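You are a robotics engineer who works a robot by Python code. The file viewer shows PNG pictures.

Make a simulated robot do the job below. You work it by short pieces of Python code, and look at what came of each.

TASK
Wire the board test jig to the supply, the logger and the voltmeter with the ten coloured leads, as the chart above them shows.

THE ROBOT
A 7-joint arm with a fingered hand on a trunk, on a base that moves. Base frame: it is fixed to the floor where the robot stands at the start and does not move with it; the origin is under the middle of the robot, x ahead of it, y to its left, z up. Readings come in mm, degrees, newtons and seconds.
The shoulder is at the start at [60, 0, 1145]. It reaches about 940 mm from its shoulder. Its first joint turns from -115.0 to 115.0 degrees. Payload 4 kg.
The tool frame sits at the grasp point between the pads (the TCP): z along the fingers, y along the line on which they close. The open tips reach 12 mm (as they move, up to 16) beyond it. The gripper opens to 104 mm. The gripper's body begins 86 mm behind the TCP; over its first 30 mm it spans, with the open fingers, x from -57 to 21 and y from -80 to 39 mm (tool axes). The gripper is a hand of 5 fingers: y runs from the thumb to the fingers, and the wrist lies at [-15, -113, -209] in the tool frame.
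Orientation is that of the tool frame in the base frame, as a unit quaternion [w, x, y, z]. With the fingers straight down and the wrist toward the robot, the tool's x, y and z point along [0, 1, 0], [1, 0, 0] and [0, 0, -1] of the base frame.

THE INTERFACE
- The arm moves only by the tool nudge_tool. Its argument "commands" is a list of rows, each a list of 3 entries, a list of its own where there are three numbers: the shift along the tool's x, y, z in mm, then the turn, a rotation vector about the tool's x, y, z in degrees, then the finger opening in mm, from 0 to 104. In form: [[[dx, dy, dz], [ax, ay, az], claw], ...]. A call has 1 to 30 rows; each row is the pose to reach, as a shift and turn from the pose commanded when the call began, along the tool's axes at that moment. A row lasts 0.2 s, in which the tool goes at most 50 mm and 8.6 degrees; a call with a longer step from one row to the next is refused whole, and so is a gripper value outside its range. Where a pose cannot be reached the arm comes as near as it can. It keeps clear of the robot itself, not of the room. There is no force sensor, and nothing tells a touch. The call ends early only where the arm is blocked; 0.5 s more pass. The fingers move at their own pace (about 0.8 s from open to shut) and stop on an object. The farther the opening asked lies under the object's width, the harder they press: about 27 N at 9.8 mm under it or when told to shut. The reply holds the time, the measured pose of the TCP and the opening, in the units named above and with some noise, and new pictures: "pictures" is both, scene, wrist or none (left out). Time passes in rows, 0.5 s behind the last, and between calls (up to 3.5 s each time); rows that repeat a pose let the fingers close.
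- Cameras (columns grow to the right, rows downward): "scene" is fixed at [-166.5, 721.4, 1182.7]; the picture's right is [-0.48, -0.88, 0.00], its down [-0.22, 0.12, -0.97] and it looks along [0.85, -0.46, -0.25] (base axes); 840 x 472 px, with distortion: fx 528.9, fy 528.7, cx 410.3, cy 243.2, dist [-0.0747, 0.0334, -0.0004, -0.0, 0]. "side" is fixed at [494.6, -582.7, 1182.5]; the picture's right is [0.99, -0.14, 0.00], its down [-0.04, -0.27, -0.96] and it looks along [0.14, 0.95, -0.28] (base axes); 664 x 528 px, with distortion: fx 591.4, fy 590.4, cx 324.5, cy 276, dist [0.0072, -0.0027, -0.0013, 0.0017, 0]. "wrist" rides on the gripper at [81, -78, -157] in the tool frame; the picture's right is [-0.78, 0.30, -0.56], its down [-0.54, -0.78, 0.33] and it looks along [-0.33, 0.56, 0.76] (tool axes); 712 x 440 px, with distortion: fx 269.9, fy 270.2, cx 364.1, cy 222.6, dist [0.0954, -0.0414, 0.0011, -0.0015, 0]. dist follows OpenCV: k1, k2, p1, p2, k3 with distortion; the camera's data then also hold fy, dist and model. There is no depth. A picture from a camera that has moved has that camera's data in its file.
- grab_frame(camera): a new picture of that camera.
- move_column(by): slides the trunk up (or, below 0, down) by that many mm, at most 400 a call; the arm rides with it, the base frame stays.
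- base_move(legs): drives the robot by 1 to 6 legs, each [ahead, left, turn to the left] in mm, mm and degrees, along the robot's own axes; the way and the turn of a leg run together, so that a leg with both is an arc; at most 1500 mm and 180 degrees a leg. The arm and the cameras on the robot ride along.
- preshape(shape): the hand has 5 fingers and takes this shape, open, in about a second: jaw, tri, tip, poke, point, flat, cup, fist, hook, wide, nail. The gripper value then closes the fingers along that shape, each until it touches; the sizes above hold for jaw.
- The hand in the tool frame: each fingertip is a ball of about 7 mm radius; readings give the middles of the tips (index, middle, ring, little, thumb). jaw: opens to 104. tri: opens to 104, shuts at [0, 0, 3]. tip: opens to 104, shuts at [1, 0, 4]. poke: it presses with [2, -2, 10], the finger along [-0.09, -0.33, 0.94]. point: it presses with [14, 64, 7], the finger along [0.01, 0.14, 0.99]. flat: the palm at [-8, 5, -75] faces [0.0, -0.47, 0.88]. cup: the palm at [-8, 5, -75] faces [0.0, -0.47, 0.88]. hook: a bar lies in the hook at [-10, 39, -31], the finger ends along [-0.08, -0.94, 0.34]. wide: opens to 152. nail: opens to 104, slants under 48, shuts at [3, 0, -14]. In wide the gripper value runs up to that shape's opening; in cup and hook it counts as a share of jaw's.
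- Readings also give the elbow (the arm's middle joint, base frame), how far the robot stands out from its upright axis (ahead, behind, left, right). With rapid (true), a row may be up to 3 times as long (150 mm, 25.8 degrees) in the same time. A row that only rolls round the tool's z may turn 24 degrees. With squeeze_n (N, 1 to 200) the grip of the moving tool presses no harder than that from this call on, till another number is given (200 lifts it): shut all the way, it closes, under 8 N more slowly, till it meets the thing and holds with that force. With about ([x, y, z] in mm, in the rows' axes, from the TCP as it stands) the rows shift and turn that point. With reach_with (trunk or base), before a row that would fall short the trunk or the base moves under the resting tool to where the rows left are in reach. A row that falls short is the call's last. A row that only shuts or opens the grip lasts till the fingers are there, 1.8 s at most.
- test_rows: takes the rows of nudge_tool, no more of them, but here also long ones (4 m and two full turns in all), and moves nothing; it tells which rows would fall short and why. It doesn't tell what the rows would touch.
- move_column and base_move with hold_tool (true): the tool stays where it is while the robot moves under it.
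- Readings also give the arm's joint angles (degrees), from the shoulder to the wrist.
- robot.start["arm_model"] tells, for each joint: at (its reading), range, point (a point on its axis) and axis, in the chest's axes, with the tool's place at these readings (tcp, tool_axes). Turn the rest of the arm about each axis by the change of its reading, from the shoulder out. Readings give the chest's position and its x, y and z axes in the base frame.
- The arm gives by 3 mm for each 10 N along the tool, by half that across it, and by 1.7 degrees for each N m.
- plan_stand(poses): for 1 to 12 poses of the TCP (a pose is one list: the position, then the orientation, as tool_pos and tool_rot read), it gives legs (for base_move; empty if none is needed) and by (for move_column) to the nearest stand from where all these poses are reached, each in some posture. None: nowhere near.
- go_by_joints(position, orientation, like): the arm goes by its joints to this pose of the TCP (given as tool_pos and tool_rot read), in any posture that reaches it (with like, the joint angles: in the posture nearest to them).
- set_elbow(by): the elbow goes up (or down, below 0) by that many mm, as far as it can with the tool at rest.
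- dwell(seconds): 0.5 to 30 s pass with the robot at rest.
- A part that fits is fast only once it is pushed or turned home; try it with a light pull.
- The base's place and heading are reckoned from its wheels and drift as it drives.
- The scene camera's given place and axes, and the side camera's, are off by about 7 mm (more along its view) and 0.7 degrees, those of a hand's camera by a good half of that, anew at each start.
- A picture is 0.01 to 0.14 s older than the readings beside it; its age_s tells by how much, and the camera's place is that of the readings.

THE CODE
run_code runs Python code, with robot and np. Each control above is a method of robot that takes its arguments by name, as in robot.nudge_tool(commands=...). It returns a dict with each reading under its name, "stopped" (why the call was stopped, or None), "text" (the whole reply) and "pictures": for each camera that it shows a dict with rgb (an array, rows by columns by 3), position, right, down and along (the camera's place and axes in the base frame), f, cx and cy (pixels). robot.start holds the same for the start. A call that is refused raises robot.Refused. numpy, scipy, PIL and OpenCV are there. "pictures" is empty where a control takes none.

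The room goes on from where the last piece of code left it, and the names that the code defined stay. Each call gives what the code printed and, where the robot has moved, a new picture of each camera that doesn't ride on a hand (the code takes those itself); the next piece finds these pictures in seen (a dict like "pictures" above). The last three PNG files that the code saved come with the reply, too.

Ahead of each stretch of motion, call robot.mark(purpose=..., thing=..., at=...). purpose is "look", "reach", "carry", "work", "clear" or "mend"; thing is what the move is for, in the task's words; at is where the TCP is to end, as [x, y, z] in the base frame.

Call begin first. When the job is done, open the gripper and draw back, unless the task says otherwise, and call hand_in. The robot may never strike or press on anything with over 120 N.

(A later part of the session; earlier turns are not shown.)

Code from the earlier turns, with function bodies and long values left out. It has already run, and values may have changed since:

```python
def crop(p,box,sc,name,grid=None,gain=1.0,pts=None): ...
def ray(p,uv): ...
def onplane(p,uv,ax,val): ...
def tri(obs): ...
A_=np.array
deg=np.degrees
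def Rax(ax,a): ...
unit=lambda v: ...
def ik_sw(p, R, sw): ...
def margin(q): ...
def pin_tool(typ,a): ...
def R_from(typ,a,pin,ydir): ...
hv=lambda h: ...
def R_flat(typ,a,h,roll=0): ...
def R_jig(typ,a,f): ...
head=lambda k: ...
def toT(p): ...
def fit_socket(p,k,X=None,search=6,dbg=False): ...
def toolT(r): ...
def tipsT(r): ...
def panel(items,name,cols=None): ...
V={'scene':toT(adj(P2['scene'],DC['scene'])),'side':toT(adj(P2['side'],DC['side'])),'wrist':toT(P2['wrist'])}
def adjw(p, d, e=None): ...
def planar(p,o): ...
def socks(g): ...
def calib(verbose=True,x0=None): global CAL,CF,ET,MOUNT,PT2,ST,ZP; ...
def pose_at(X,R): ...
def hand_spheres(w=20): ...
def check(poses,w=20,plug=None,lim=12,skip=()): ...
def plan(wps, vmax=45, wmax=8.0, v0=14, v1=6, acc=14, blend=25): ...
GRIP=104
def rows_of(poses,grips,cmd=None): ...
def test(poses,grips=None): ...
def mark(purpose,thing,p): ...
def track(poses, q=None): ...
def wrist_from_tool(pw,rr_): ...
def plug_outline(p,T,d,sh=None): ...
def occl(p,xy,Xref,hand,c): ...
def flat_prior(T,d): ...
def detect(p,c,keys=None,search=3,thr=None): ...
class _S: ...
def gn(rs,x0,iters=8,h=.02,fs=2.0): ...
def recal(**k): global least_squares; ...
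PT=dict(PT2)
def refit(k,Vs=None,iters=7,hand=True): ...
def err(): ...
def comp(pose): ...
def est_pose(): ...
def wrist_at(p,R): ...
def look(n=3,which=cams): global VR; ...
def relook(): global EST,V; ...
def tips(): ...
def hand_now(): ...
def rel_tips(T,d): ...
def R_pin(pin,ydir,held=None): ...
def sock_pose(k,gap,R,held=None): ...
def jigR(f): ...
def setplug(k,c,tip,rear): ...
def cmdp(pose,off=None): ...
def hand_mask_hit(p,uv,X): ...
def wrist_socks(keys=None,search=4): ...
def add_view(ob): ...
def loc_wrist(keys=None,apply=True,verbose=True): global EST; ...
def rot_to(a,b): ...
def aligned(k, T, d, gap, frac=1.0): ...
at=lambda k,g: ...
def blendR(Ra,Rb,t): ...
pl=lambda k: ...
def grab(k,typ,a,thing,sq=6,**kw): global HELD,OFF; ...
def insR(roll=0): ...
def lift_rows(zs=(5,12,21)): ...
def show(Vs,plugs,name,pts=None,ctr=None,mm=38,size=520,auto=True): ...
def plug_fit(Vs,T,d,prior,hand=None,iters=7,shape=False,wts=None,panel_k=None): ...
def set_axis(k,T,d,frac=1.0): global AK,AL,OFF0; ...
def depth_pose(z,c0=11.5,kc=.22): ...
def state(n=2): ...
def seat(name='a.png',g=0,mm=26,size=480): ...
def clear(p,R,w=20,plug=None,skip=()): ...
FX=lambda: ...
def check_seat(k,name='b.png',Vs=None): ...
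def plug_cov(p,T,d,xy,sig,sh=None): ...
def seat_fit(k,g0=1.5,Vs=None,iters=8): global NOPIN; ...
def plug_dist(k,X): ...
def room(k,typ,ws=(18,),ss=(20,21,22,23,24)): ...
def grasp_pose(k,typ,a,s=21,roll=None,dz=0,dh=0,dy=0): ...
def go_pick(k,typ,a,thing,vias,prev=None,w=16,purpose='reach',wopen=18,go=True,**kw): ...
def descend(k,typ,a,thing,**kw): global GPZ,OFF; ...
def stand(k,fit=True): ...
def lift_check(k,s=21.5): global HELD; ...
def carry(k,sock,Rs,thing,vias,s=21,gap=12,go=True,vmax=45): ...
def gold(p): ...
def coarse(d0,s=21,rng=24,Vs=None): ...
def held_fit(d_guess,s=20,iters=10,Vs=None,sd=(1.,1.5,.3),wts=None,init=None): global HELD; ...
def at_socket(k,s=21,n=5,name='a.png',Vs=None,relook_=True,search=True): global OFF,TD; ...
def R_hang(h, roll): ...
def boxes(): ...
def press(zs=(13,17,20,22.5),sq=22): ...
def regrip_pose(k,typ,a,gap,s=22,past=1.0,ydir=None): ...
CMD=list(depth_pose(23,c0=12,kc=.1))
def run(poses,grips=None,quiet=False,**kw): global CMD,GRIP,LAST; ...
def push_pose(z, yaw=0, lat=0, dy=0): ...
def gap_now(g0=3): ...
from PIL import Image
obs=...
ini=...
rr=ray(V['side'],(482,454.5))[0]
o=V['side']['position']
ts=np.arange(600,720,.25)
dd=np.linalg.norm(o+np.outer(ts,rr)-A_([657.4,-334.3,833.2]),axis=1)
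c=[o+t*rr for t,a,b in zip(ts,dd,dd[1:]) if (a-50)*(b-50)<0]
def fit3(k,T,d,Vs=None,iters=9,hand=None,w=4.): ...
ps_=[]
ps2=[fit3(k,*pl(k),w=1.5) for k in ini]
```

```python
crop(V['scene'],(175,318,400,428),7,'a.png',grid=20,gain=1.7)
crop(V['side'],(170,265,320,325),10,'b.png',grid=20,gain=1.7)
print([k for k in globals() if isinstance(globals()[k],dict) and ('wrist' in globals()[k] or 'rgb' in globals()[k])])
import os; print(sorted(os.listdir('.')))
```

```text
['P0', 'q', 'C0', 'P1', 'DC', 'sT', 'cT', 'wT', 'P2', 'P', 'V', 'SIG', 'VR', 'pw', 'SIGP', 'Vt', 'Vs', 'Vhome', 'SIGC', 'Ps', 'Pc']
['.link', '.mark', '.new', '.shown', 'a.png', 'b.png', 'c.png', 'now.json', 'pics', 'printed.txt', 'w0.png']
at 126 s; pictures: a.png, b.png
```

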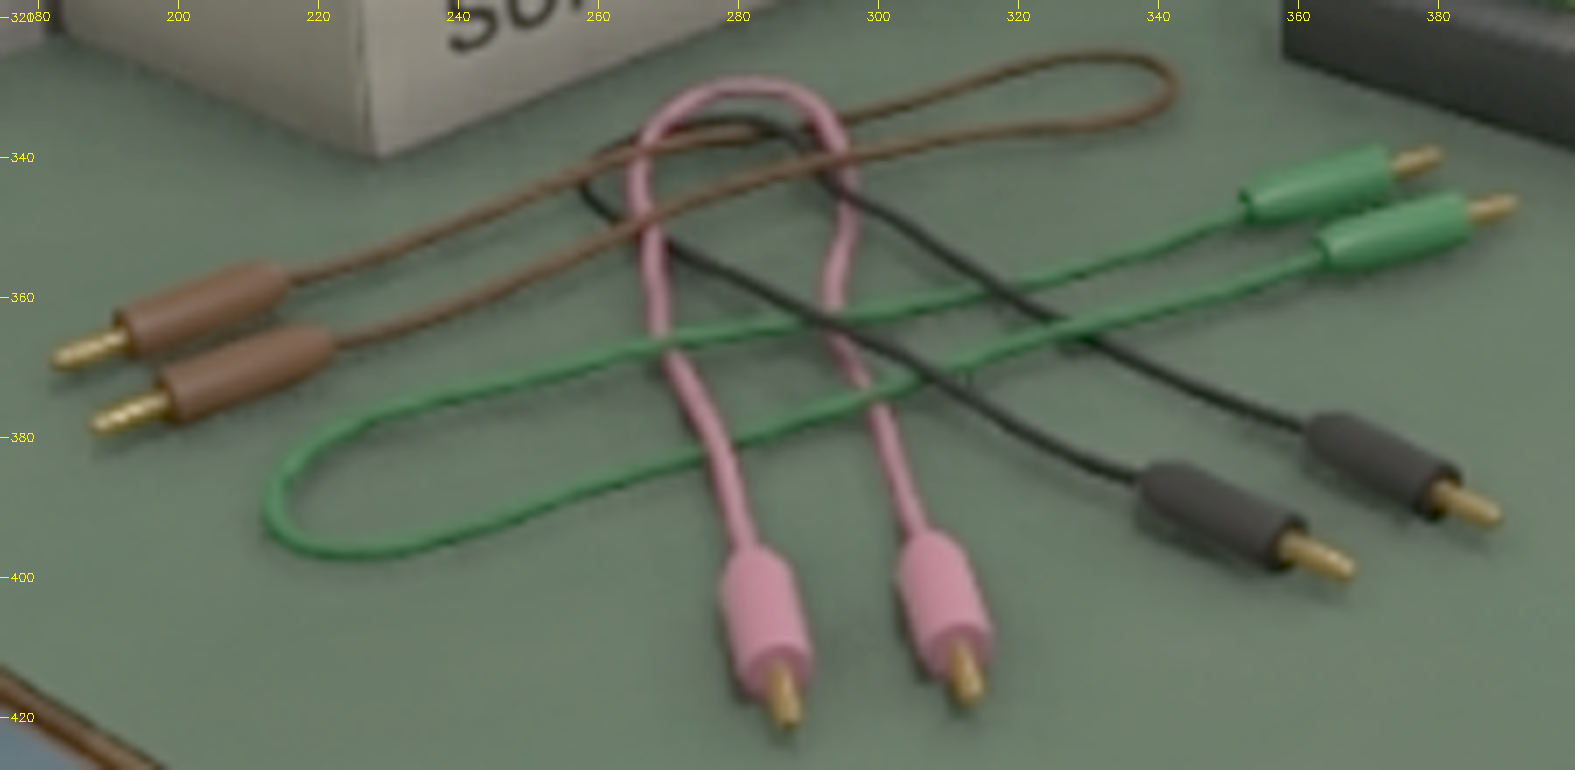

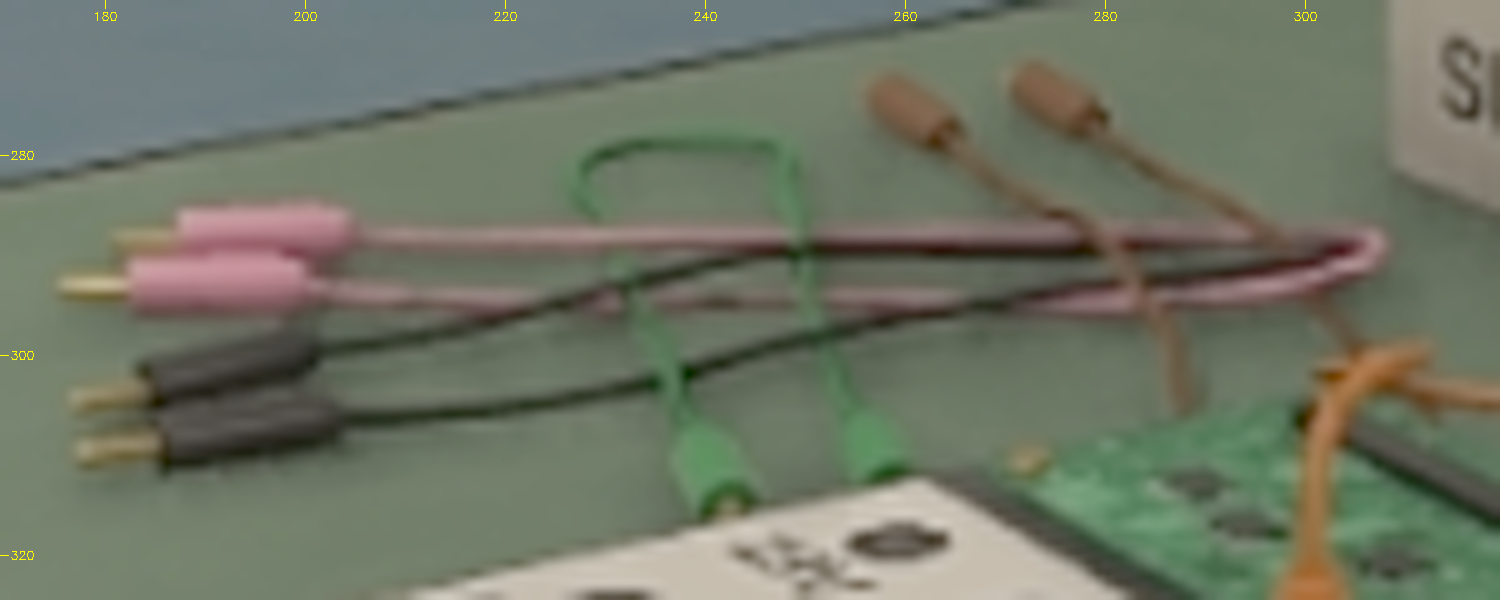

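```python
ROLL={'A':1.0,'B':0.5}
def R_lev(tau,h,roll=1.):
    R=R_flat('A',tau,h); Rr_=Rax(hv(h),roll)@R
    if ((Rr_-R)@[0,-14,3])[2]*roll>0: Rr_=Rax(hv(h),-roll)@R
    return Rr_
def gpose(k,s,tau,rev=False,roll=1.,dz=0,dy=0,dh=0):
    T,d=pl(k); X=T-d*(15+s); X[2]=max(X[2]+.3,ZP+1.9)+dz; h=head(k)+(180 if rev else 0)+dh
    return pose_at(X+hv(h-90)*dy,R_lev(tau,h,roll))
for tau in (0,15,25,36):
    print(tau,check([gpose('yellow2',7,tau,True)],18,lim=6,skip=('yellow2',)))
    print(tau,check([gpose('red2',5,tau,True)],16,lim=6,skip=('yellow2','red2')))
    print(tau,check([gpose('purple1',9,tau,True)],16,lim=6,skip=('yellow2','red2','purple1')))
```

```text
0 {('red1', 'thumb'): (5.4, 0)}
0 {('table', 'thumb'): (1.1, 0), ('table', 'index'): (1.9, 0), ('purple2', 'index'): (4.8, 0)}
0 {('red1', 'thumb'): (-3.0, 0), ('table', 'thumb'): (1.1, 0), ('table', 'index'): (1.9, 0)}
15 {('red1', 'thumb'): (5.4, 0)}
15 {('table', 'thumb'): (1.0, 0), ('table', 'index'): (2.0, 0), ('purple2', 'index'): (4.6, 0)}
15 {('red1', 'thumb'): (-3.0, 0), ('table', 'thumb'): (1.0, 0), ('table', 'index'): (2.0, 0)}
25 {('red1', 'thumb'): (5.4, 0)}
25 {('table', 'thumb'): (0.9, 0), ('table', 'index'): (2.1, 0), ('purple2', 'index'): (4.3, 0)}
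25 {('red1', 'thumb'): (-2.9, 0), ('table', 'thumb'): (0.9, 0), ('table', 'index'): (2.1, 0)}
36 {('red1', 'thumb'): (5.3, 0)}
36 {('table', 'thumb'): (0.8, 0), ('table', 'index'): (2.2, 0), ('purple2', 'index'): (3.8, 0)}
36 {('red1', 'thumb'): (-2.9, 0), ('table', 'thumb'): (0.8, 0), ('table', 'index'): (2.2, 0)}
at 126 s; pictures: none, as the robot has not moved
```

```python
def go(ps,gr=None,**kw):
    gr=GRIP if gr is None else gr
    if np.isscalar(gr): gr=[gr]*len(ps)
    for i in range(0,len(ps),30): r=run(ps[i:i+30],gr[i:i+30],**kw)
    return r
def route(vias,end,**kw):
    return plan([CMD]+[(A_(p,float),blendR(CMD[1],end[1],t)) if np.isscalar(t) else (A_(p,float),t) for p,t in vias]+[end],**kw)
def ok(ps,w,plug=None,skip=(),lim=8):
    ck=check(ps,w,plug,lim,skip); t=test(ps[:30]); print(len(ps),ck,t[:300] if not t.startswith('every') else 'reach ok'); return t.startswith('every')
OFF=A_([-.3,-.7,-.8])
gp=gpose('yellow2',7,25,True); hp=cmdp((gp[0]+[0,0,22],gp[1]))
ps=route([(CMD[0]+[-14,0,26],0),(CMD[0]+[-60,-25,70],.2),(hp[0]+[0,10,75],.85)],hp,v0=8,acc=12)
if ok(ps[1:],18,skip=('CH3',)):
    mark('clear','blue lead',CMD[0]+[-14,0,26]); run([CMD],18,quiet=True)
    mark('reach','yellow lead',gp[0]); go(ps,18)
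    look(4); loc_wrist(); print('est-cmd',EST[0]-CMD[0])
    Image.fromarray(np.clip(V['wrist']['rgb'],0,255).astype('uint8')).resize((1424,880),Image.LANCZOS).save('c.png')
    show(V,[pl(k) for k in ('yellow1','yellow2','red1','red2','purple1','purple2','blue2')],'a.png',tips(),ctr=A_([630,-350,828.]),mm=90,size=640)
```

```text
15 {} reach ok
at [ 597.86 -370.4   864.6 ] err [ 1.14 -2.37 -1.21] grip 17.4 q [ 70.  54.  23. 104. -28. -15.  29.]
loc ['COM'] -> [-0.05  0.52  0.03 -0.01 -0.    0.06] max res px 0.0
est-cmd [ 1.58 -1.92 -0.61]
at 132 s; pictures: scene, side, c.png, a.png
```

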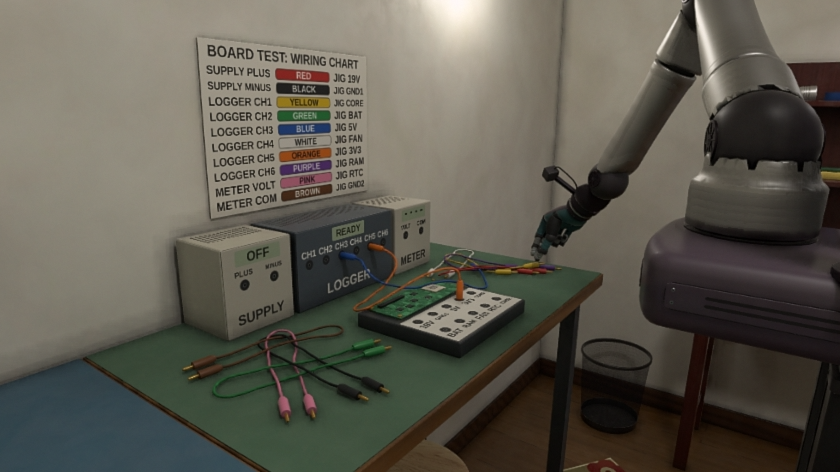

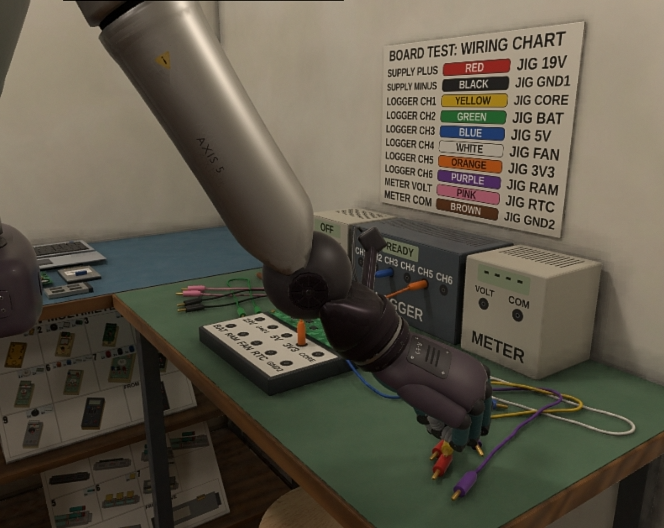

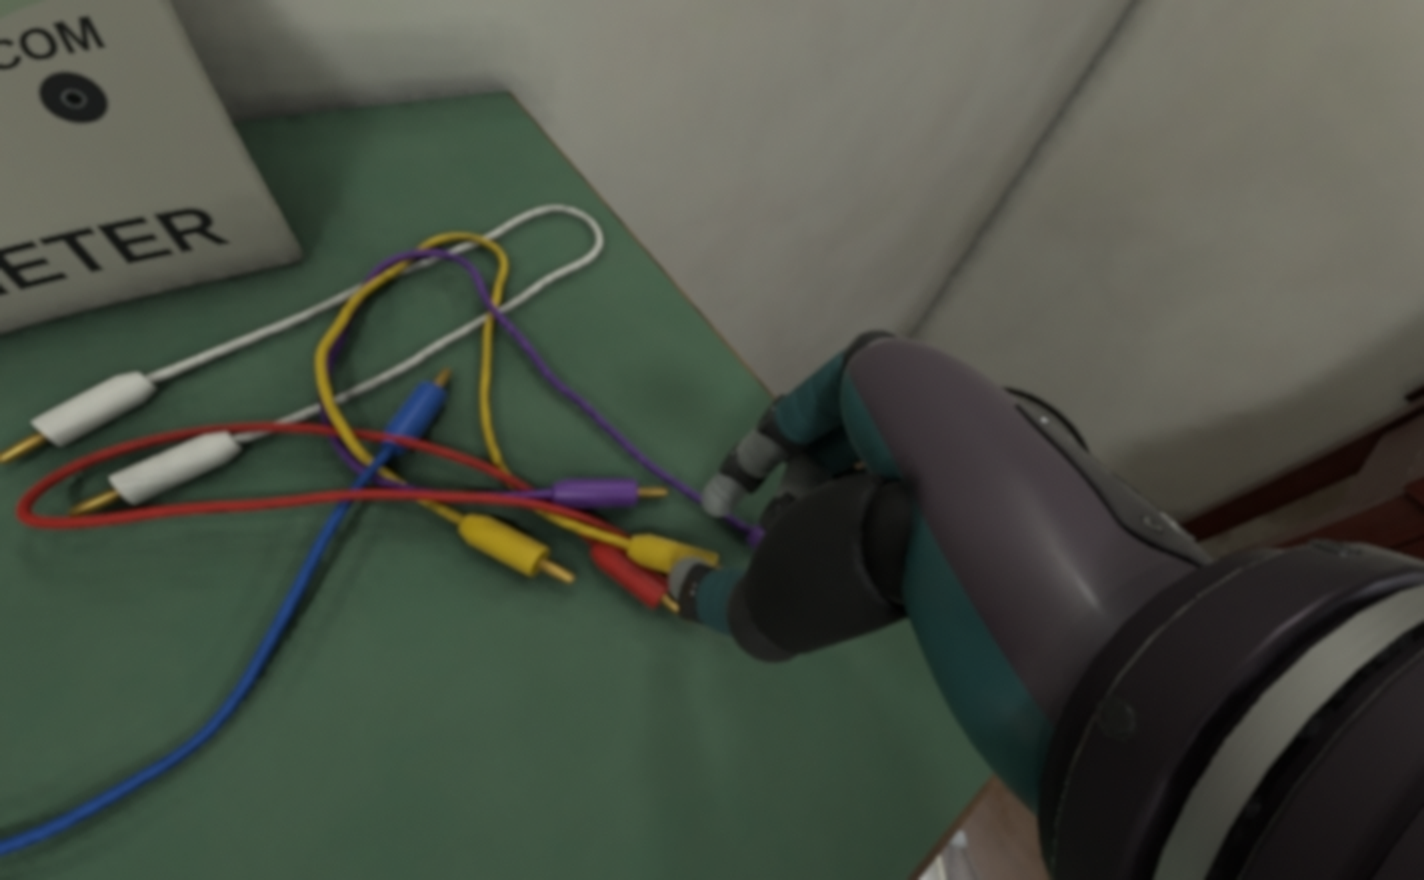

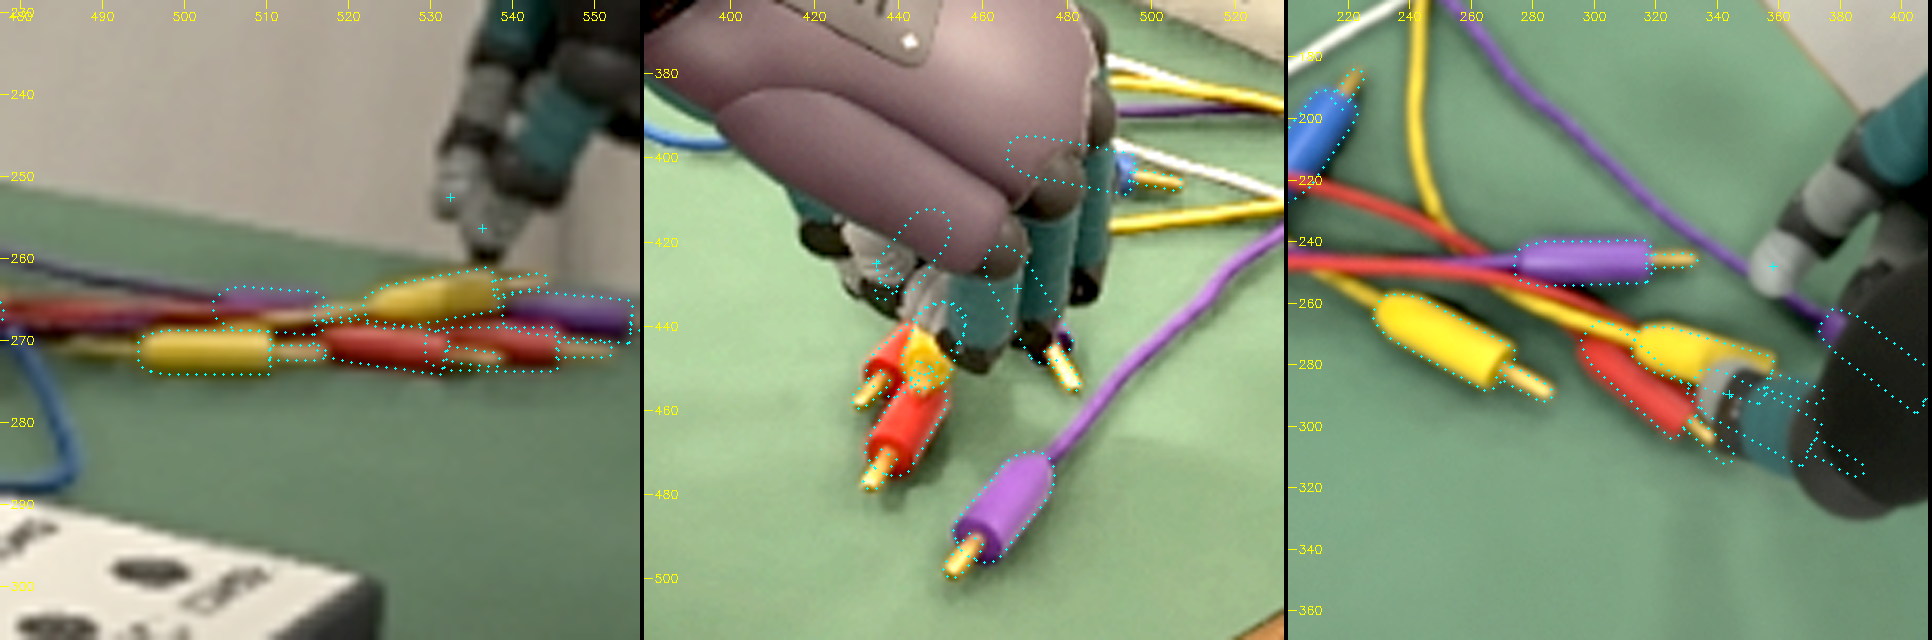

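```python
def wimg(name='c.png',box=None,sc=2):
    im=np.clip(V['wrist']['rgb'],0,255).astype('uint8')
    if box: crop(im,box,sc,name,grid=20,gain=1.35)
    else: crop(im,(0,0,712,440),2,name,grid=40,gain=1.35)
for k in ('yellow1','yellow2','red1','purple1','blue2'): fit3(k,*pl(k),hand=hand_now(),w=1.5)
OFF=EST[0]-CMD[0]
gp=gpose('yellow2',7,25,True); g=cmdp(gp)
mark('reach','yellow lead',gp[0]); run(plan([CMD,(g[0]+[0,0,12],g[1]),g],vmax=13,v0=8,v1=4,acc=5,blend=4),quiet=True)
stand('yellow2'); show(V,[pl('yellow2')],'a.png',tips(),mm=35,size=450)
```

```text
yellow1 [ 620.8  -328.17  830.3 ] [ 665.26 -305.68  826.16] head -153.2 pitch 4.8 0.0
yellow2 [ 579.75 -380.66  844.61] [ 619.85 -352.65  834.2 ] head -145.1 pitch 12.0 0.0
red1 [ 582.62 -358.45  826.73] [ 630.04 -342.62  827.5 ] head -161.5 pitch -0.9 0.0
purple1 [ 636.33 -382.    823.42] [ 657.19 -337.4   832.09] head -115.1 pitch -10.0 0.0
blue2 [ 742.14 -329.97  823.82] [ 706.45 -295.94  832.05] head -43.6 pitch -9.5 0.0
loc: none
  give [-1.19  1.78  0.54] tips z [840.12 840.77] lateral [-15.46  18.65] s [7.88 6.77] span 34.1 [  0.3  17.1   4.3   0.  -17.    2.8]
at 133 s; pictures: scene, side, a.png
```

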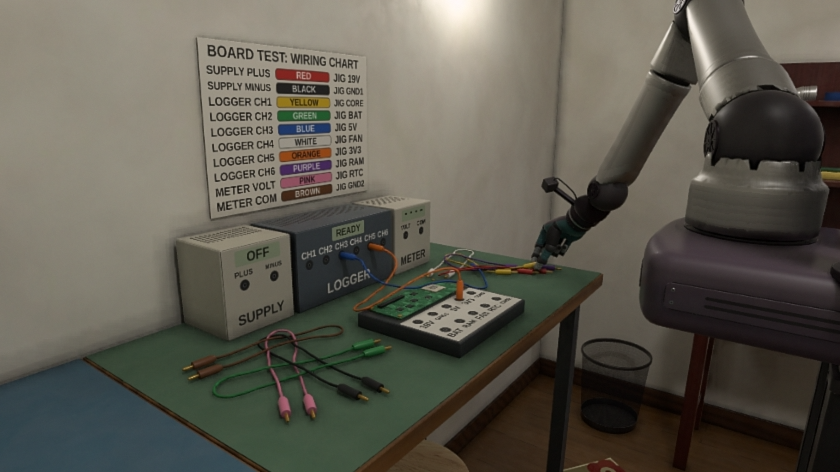

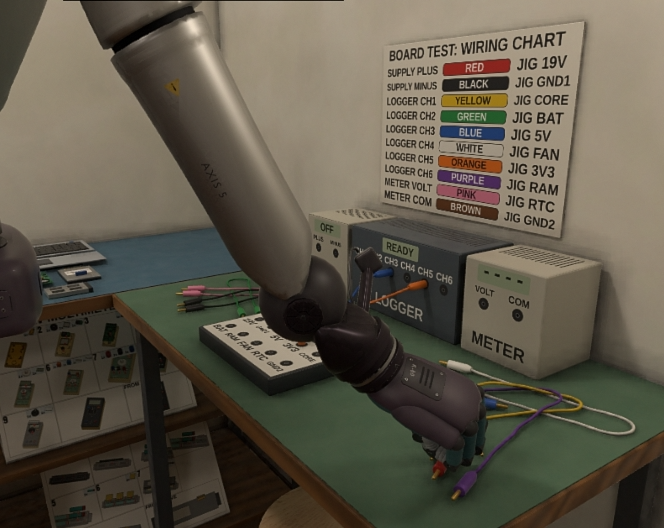

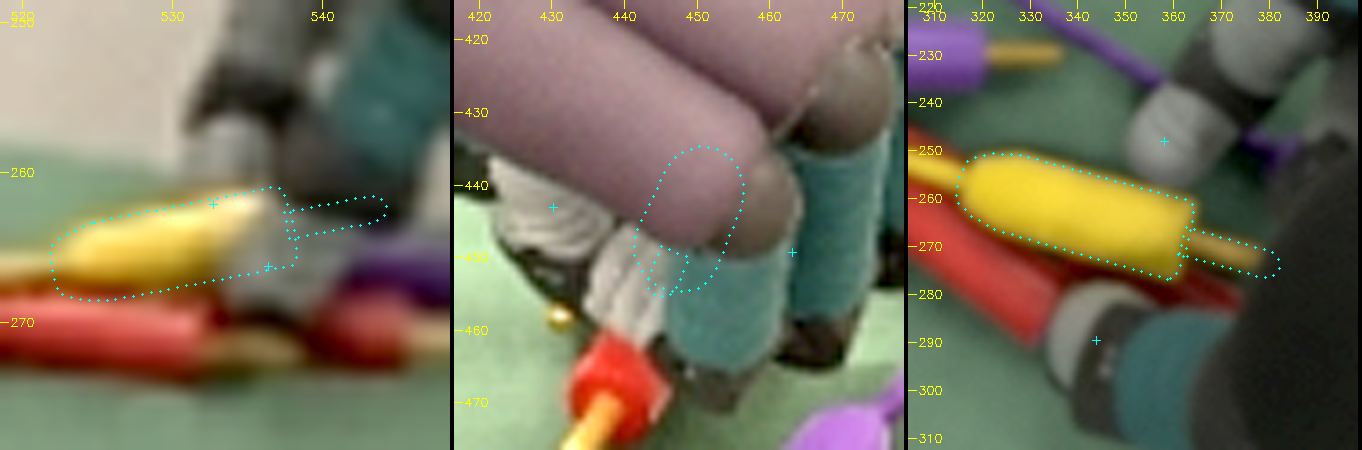

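```python
OFF=A_([.4,-.5,-.4])
run([CMD],0,squeeze_n=7)
end=cmdp(pose_at(A_([585,-305,829.6]),R_lev(25,-15)))
ps=route([(CMD[0]+[0,3,14],.1),(end[0]+[0,-6,24],.9)],end,vmax=24,v0=6,v1=4,acc=6,blend=8)
if ok(ps,8,skip=('yellow2',)):
    mark('carry','yellow lead',end[0]); go(ps,0)
    look(3); wimg(); print(np.linalg.norm(np.diff(tips(),axis=0)))
```

```text
at [ 595.1  -367.16  843.  ] err [ 0.07  0.35 -0.67] grip 4.5 q [ 68.  57.  20. 104. -26. -18.  28.]
10 {('table', 'thumb'): (2.4, 9), ('table', 'index'): (3.5, 9)} reach ok
at [ 583.97 -302.33  832.7 ] err [ 0.71  2.27 -0.03] grip 4.9 q [ 19.  54.  -7. 113.  63. -32.  24.]
22.06717018559476
at 138 s; pictures: scene, side, c.png
```

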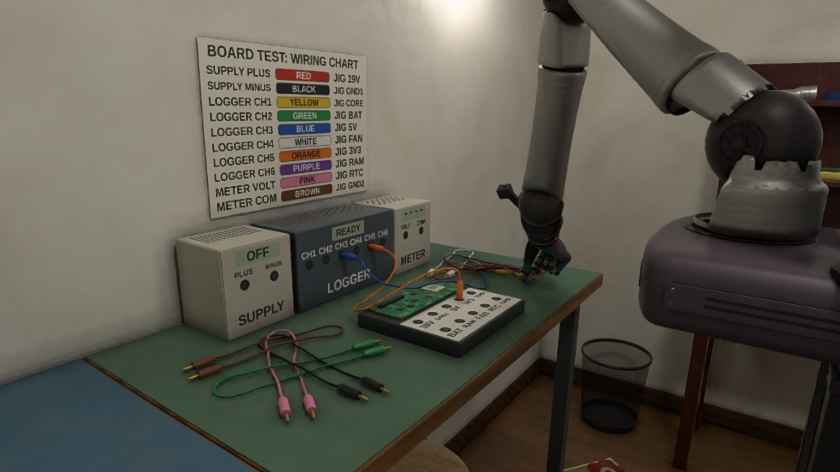

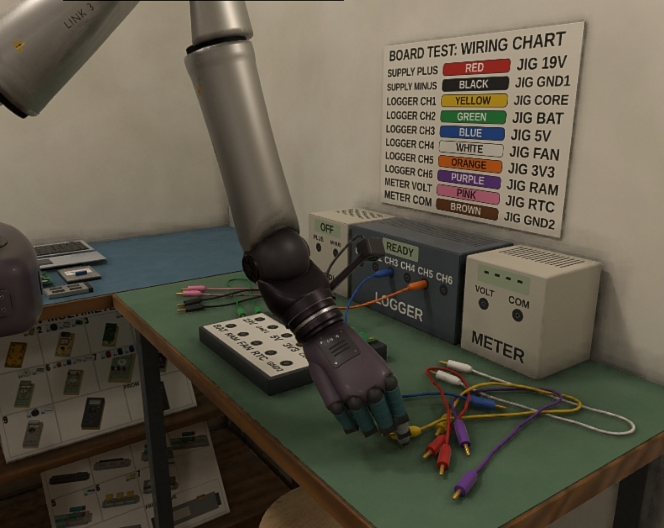

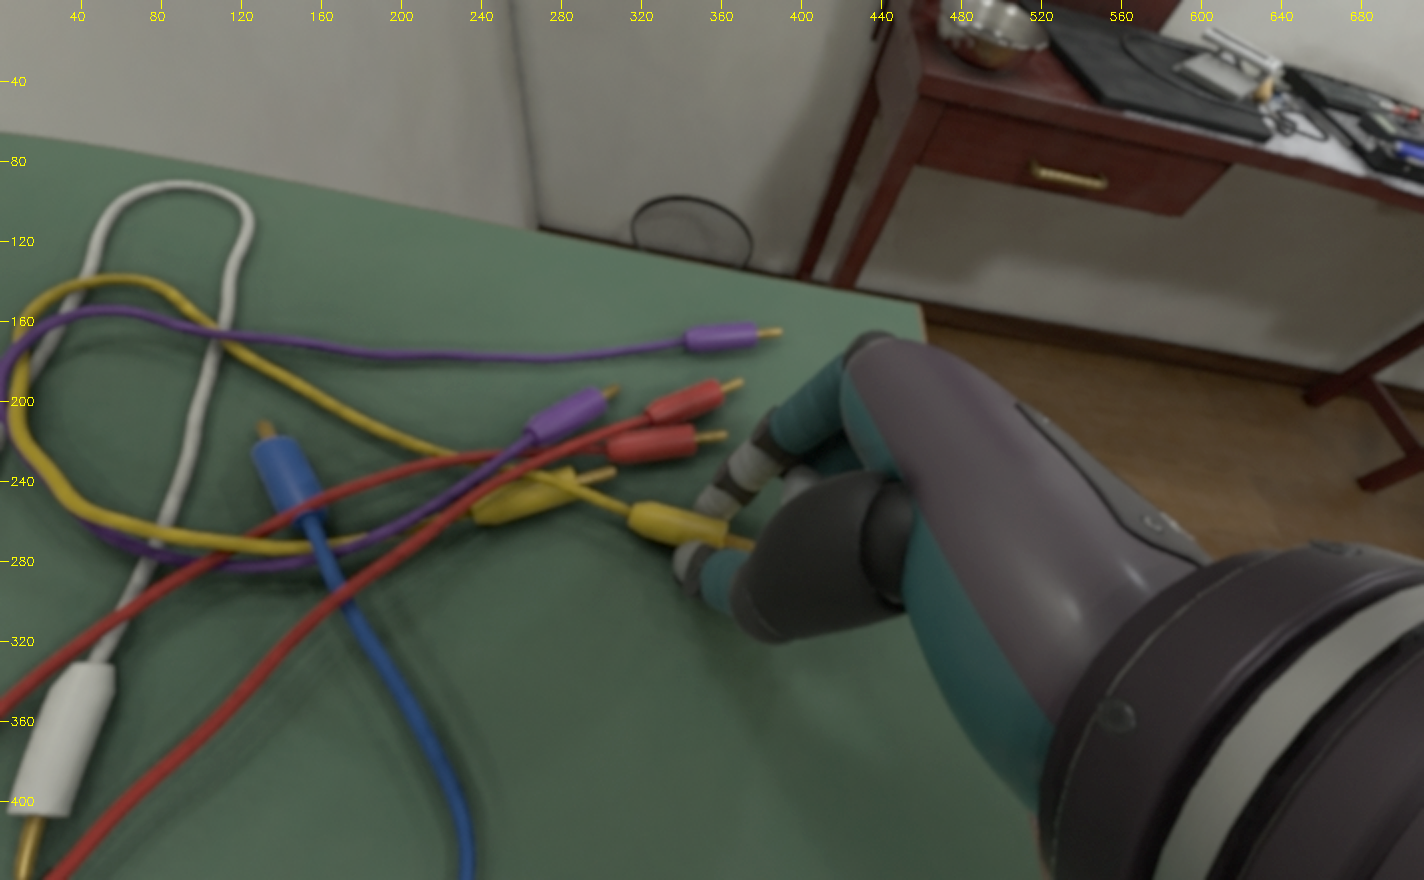

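```python
look(5); loc_wrist(); print(EST[0]-CMD[0])
VS={c:V[c] for c in ('side','wrist')}
for k in ('red1','red2','purple1','purple2','yellow1'): fit3(k,*pl(k),Vs=VS,hand=hand_now(),w=3,iters=12)
PT['yellow2']=(A_([564,-297,827.]),A_([612,-311,829.])); fit3('yellow2',*pl('yellow2'),Vs=VS,hand=hand_now(),w=4,iters=12)
show(VS,[pl(k) for k in ('yellow1','yellow2','red1','red2','purple1','purple2')],'a.png',tips(),ctr=A_([610,-350,828.]),mm=80,size=760)
for s in (4,6,8,10,12): print(s,check([gpose('red2',s,25,True)],16,lim=6,skip=('red2',)), [np.linalg.norm(gpose('red2',s,25,True)[0]+gpose('red2',s,25,True)[1]@[0,-15.8,2.8]-PT['red1'][0]).round(1)])
```

```text
loc: none
[ 0.28  1.45 -0.1 ]
red1 [ 585.14 -361.54  824.22] [ 627.17 -335.52  831.7 ] head -148.2 pitch -8.6 0.04
red2 [ 561.75 -385.38  828.58] [ 604.71 -359.97  825.54] head -149.4 pitch 3.5 0.02
purple1 [ 635.41 -384.4   820.05] [ 655.43 -342.76  839.17] head -115.7 pitch -22.5 0.03
purple2 [ 553.96 -417.08  825.91] [ 601.14 -400.53  825.35] head -160.7 pitch 0.6 0.0
yellow1 [ 620.45 -328.42  824.69] [ 664.5  -304.79  825.96] head -151.8 pitch -1.5 0.0
yellow2 [ 564.35 -297.55  837.24] [ 611.28 -310.7   826.08] head 164.3 pitch 12.9 0.0
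4 {('table', 'thumb'): (0.9, 0), ('table', 'index'): (2.1, 0), ('purple2', 'index'): (4.0, 0)} [np.float64(15.5)]
6 {('table', 'thumb'): (0.9, 0), ('table', 'index'): (2.1, 0), ('purple2', 'index'): (4.3, 0)} [np.float64(13.9)]
8 {('table', 'thumb'): (0.9, 0), ('table', 'index'): (2.1, 0), ('purple2', 'index'): (4.6, 0)} [np.float64(12.3)]
10 {('table', 'thumb'): (0.9, 0), ('table', 'index'): (2.1, 0), ('purple2', 'index'): (5.0, 0)} [np.float64(10.8)]
12 {('table', 'thumb'): (0.9, 0), ('table', 'index'): (2.1, 0), ('purple2', 'index'): (5.3, 0)} [np.float64(9.6)]
at 138 s; pictures: a.png
```

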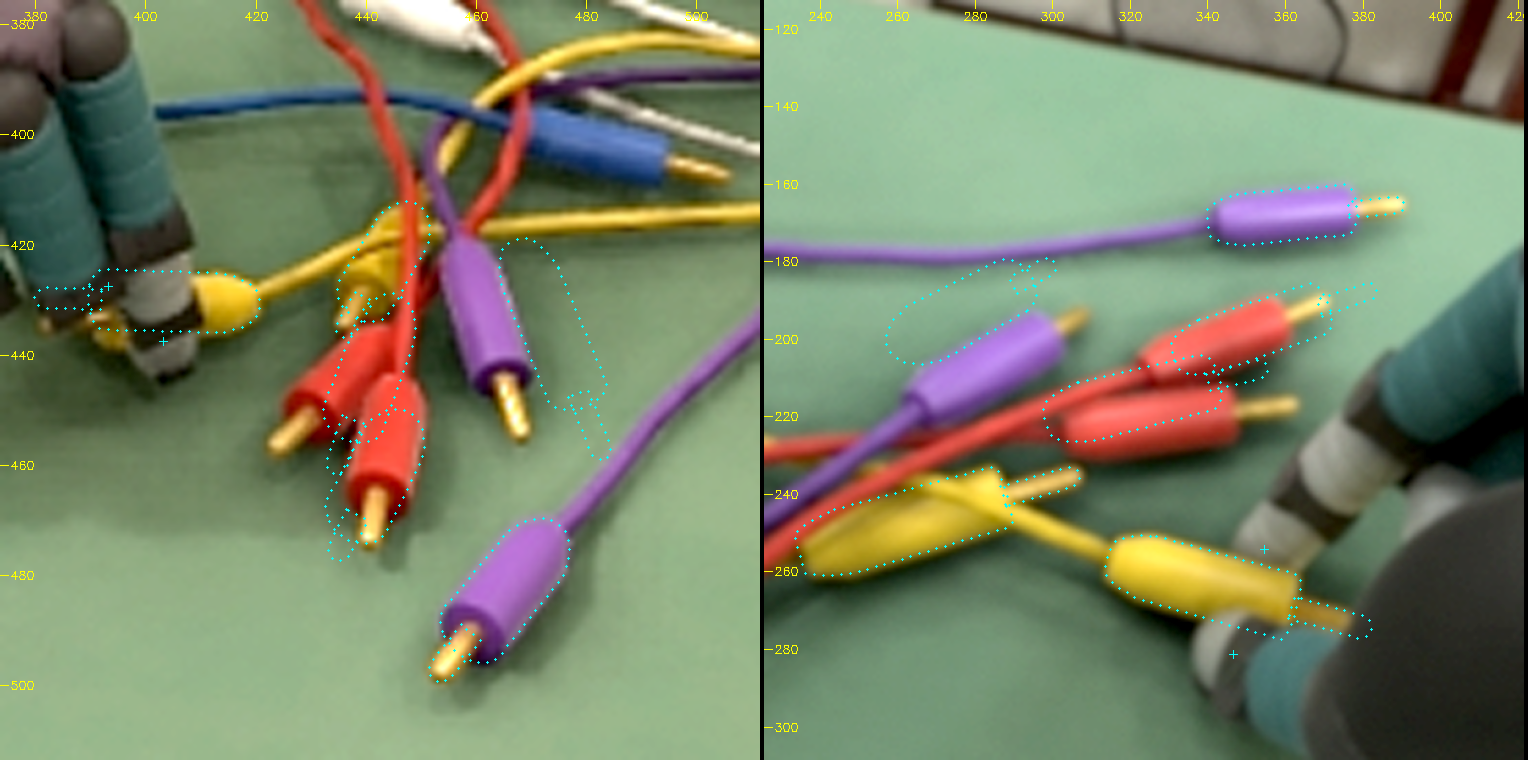

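```python
def set3(k,o,Vs=None,w=2.):
    (T,e1),(R_,e2)=[tri([(V[c],uv[i]) for c,uv in o.items()]) for i in (0,1)]
    print(' len %.1f'%np.linalg.norm(T-R_),np.abs(np.r_[np.ravel(e1),np.ravel(e2)]).max()); d=unit(T-R_); m=(T+R_)/2
    return fit3(k,m+25*d,d,Vs=Vs or {c:V[c] for c in o},hand=hand_now(),w=w)
set3('red1',dict(side=((423,456.6),(445.2,436.3)),wrist=((363.2,216.6),(302.4,223.9))))
set3('red2',dict(side=((440.9,474.4),(446.5,443.6)),wrist=((370.9,190.1),(322.5,206.9))))
set3('purple1',dict(side=((468,454.8),(457,418.8)),wrist=((309,193.5),(263.2,217.7))))
show(VS,[pl(k) for k in ('red1','red2','purple1')],'a.png',tips(),ctr=A_([610,-350,828.]),mm=70,size=600)
for s in (6,10,14,18,21): 
    g=gpose('red2',s,25,True); th=g[0]+g[1]@[0,-15.8,2.8]; print(s,check([g],16,lim=6,skip=('red2',)), plug_dist('red1',th))
```

```text
len 49.7 0.6
red1 [ 578.06 -351.75  825.92] [ 625.83 -336.98  825.45] head -162.8 pitch 0.5 0.0
 len 50.3 0.4
red2 [ 572.47 -382.82  824.94] [ 611.61 -351.83  827.62] head -141.6 pitch -3.1 0.0
 len 50.7 0.3
purple1 [ 626.   -371.66  821.39] [ 650.81 -330.61  835.49] head -121.1 pitch -16.4 0.0
6 {('table', 'thumb'): (0.9, 0), ('table', 'index'): (2.1, 0)} 4.2412598018289716
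10 {('table', 'thumb'): (0.9, 0), ('table', 'index'): (2.1, 0), ('red1', 'thumb'): (2.9, 0)} 2.7727181746589453
14 {('red1', 'thumb'): (-1.0, 0), ('table', 'thumb'): (0.9, 0), ('table', 'index'): (2.1, 0)} 1.3297743412459235
18 {('red1', 'thumb'): (-4.8, 0), ('table', 'thumb'): (0.9, 0), ('table', 'index'): (2.1, 0)} -1.2059948434542989
21 {('red1', 'thumb'): (-7.5, 0), ('table', 'thumb'): (0.9, 0), ('table', 'index'): (2.1, 0)} -4.19704532151763
at 138 s; pictures: a.png
```

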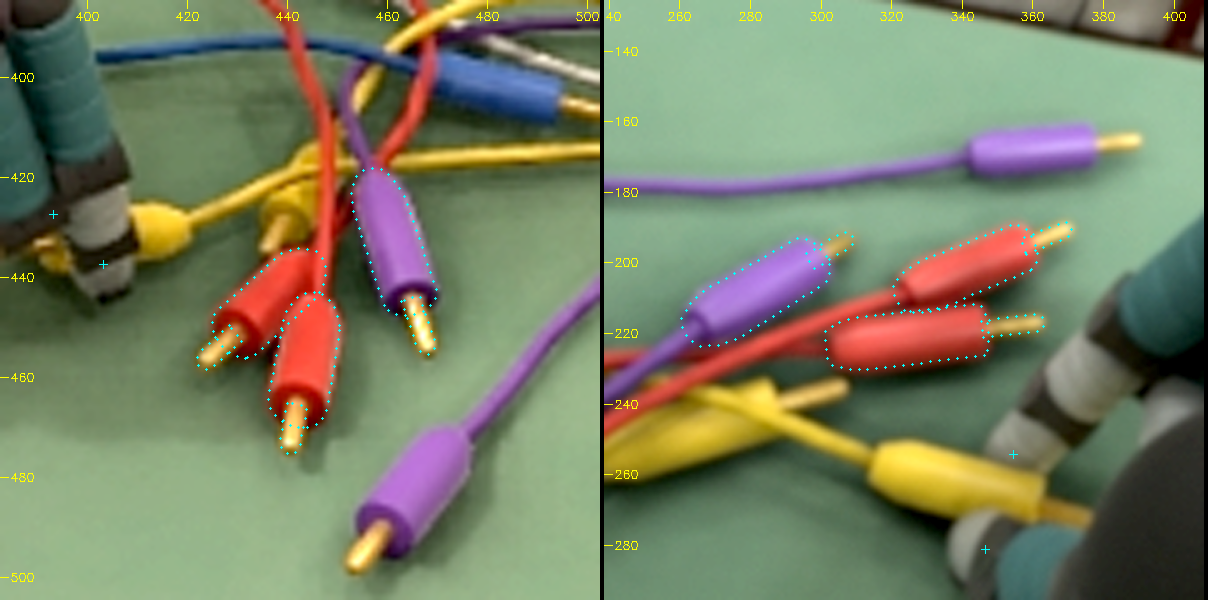

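```python
def approach(k,thing,s,tau,rev,vias,prev=None,w=16,hov=16,purpose='reach',skip=(),**kw):
    gp=gpose(k,s,tau,rev,**kw); hp=cmdp((gp[0]+[0,0,hov],gp[1]),A_([.2,-.5,-.5]))
    ps=route(vias(CMD[0],hp[0]),hp,v0=8,acc=10,v1=5)
    if not ok(ps[1:],w,skip=(k,)+tuple(skip)): return False
    if prev: mark('clear',prev,ps[2][0]); run([CMD],w,quiet=True)
    mark(purpose,thing,gp[0]); go(ps,w)
    look(3); loc_wrist(verbose=False); print('est-cmd',EST[0]-CMD[0]); T0=PT[k][0]
    T,d=fit3(k,*pl(k),hand=hand_now(),w=2); print('moved',T-T0); show(V,[(T,d)],'a.png',tips(),mm=40,size=420); return True
def down(k,thing,s,tau,rev,off=None,**kw):
    global OFF
    OFF=EST[0]-CMD[0] if off is None else A_(off)
    gp=gpose(k,s,tau,rev,**kw); g=cmdp(gp); mark('reach',thing,gp[0]); h=CMD[0][2]-g[0][2]
    run(plan([CMD,(g[0]+[0,0,h*.55],g[1]),g],vmax=13,v0=7,v1=3,acc=4,blend=3),quiet=True); stand(k)
approach('red2','red lead',7,25,True,lambda a,h:[(a+[0,0,26],.05),(h+[0,8,16],.9)],prev='yellow lead',skip=('yellow2',)); wimg()
```

```text
11 {} reach ok
at [ 590.26 -369.8   846.6 ] err [ 1.48  0.02 -1.14] grip 14.3 q [ 72.  57.  24. 103. -35. -16.  31.]
loc: none
est-cmd [ 1.36 -0.08 -0.82]
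red2 [ 571.16 -383.74  826.07] [ 611.67 -354.44  826.85] head -144.1 pitch -0.9 0.03
moved [-1.31 -0.91  1.13]
at 143 s; pictures: scene, side, a.png, c.png
```

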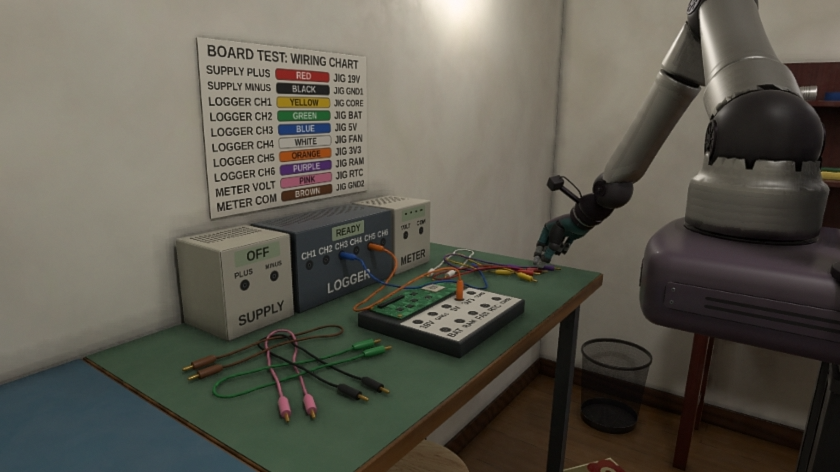

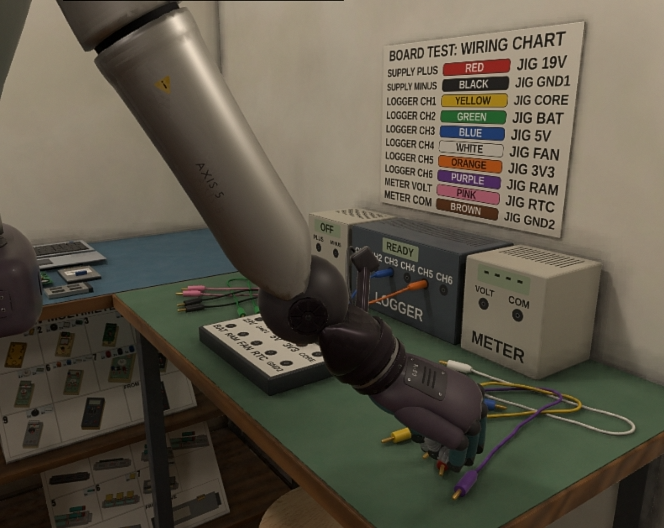

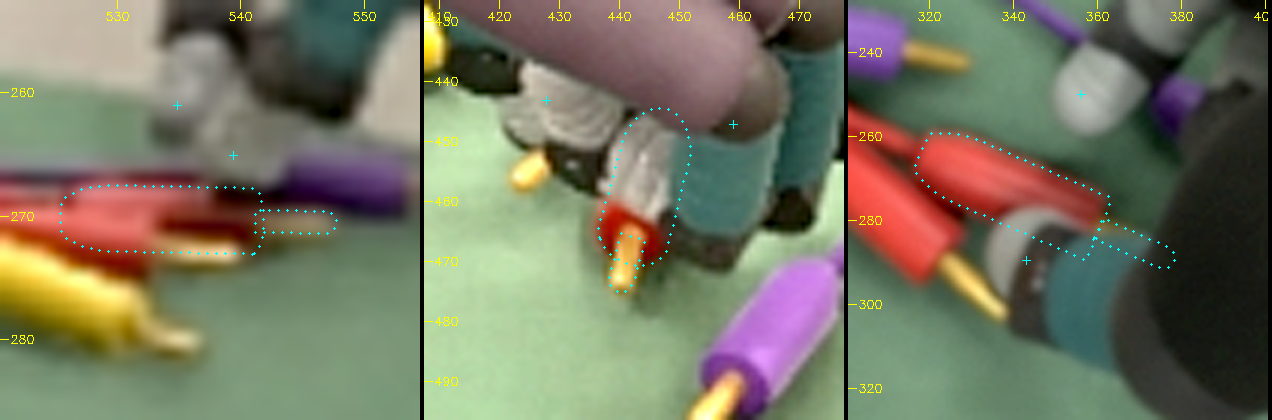

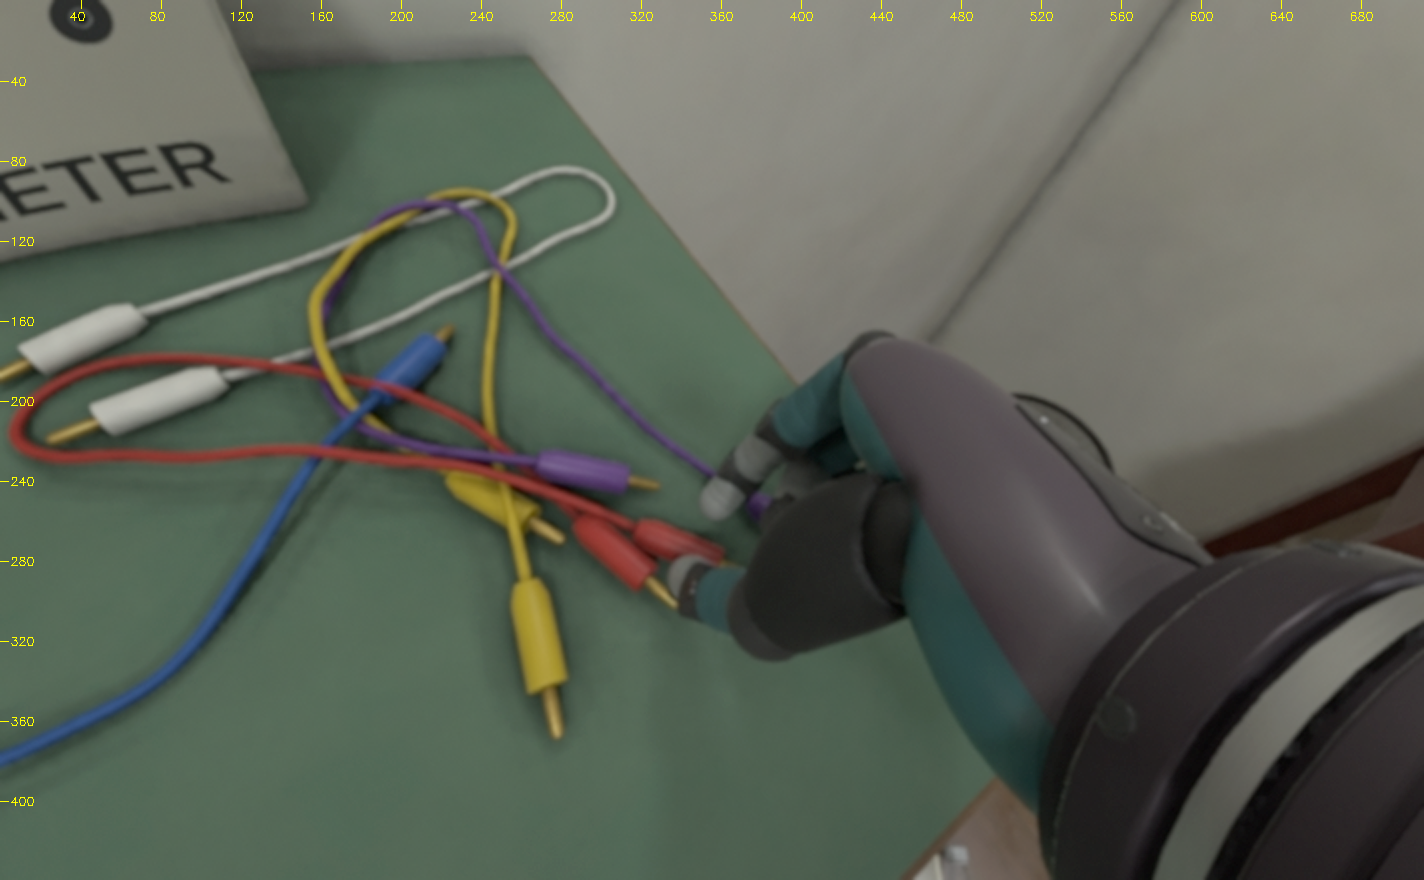

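```python
down('red2','red lead',7,25,True,off=[.9,-.3,-.7]); show(V,[pl('red2')],'a.png',tips(),mm=35,size=420)
```

```text
loc: none
  give [-0.3  -0.9   1.38] tips z [829.64 830.33] lateral [-15.65  15.06] s [8.11 6.03] span 30.8 [  1.4  14.6   4.2   0.1 -16.1   2.3]
at 144 s; pictures: scene, side, a.png
```

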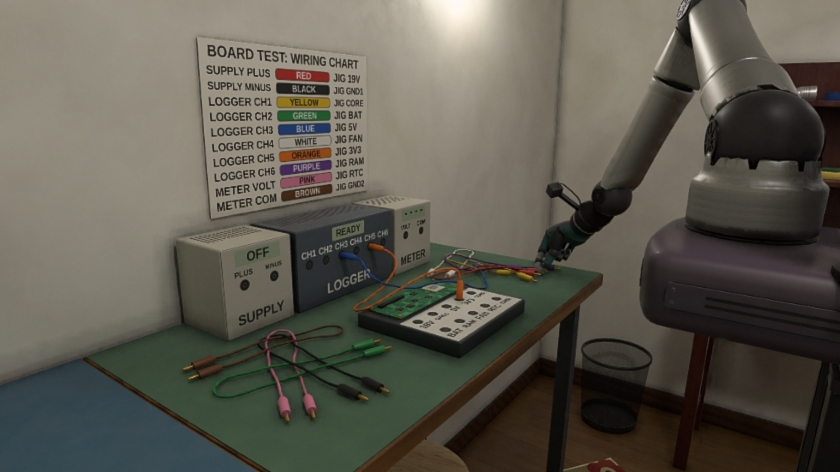

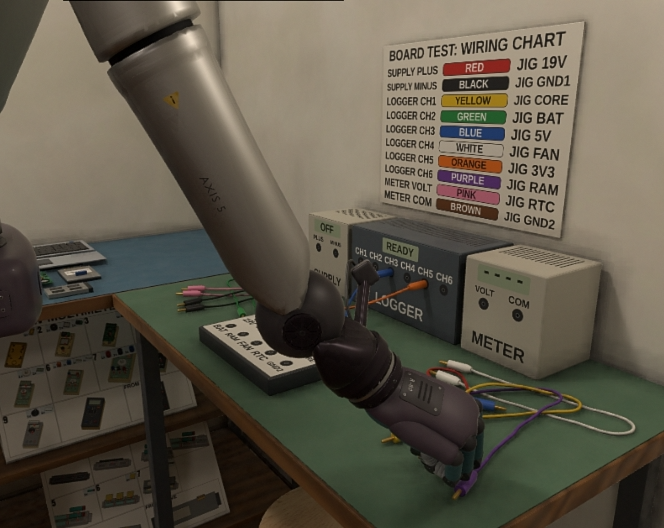

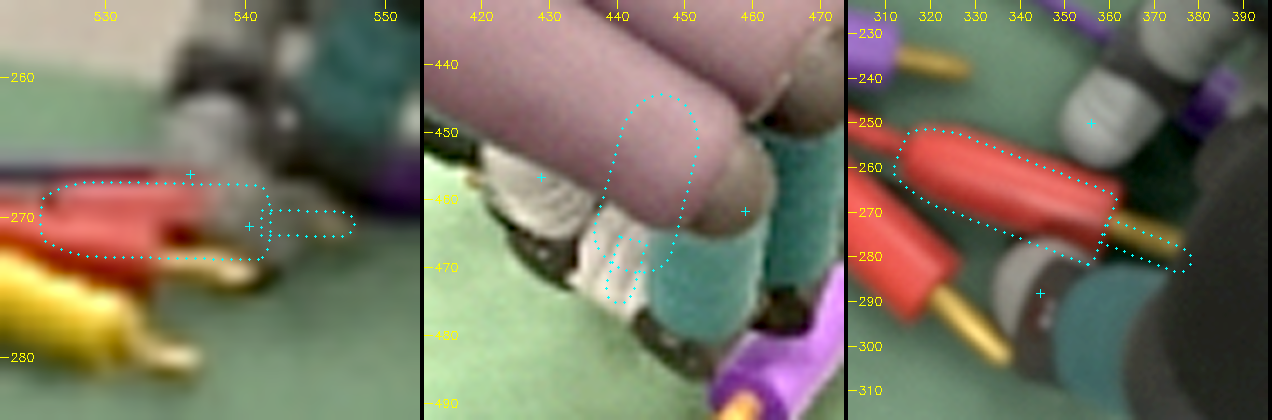

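```python
run([CMD],0,squeeze_n=6)
end=cmdp(pose_at(A_([525,-190,829.5]),R_lev(25,-20)),A_([.4,0,-.4]))
mark('carry','red lead',end[0])
r=run(lift_rows((4,11,20,30)),0); look(3); ft=tips(); print('span',np.linalg.norm(ft[0]-ft[1])); wimg()
```

```text
at [ 587.96 -372.47  832.7 ] err [ 0.63 -0.81  0.76] grip 6.0 q [ 69.  58.  20. 103. -31. -18.  30.]
at [ 587.37 -372.07  861.6 ] err [ 0.05 -0.41 -0.34] grip 4.9 q [ 71.  54.  22. 105. -31. -16.  32.]
span 23.200215516240345
at 147 s; pictures: scene, side, c.png
```

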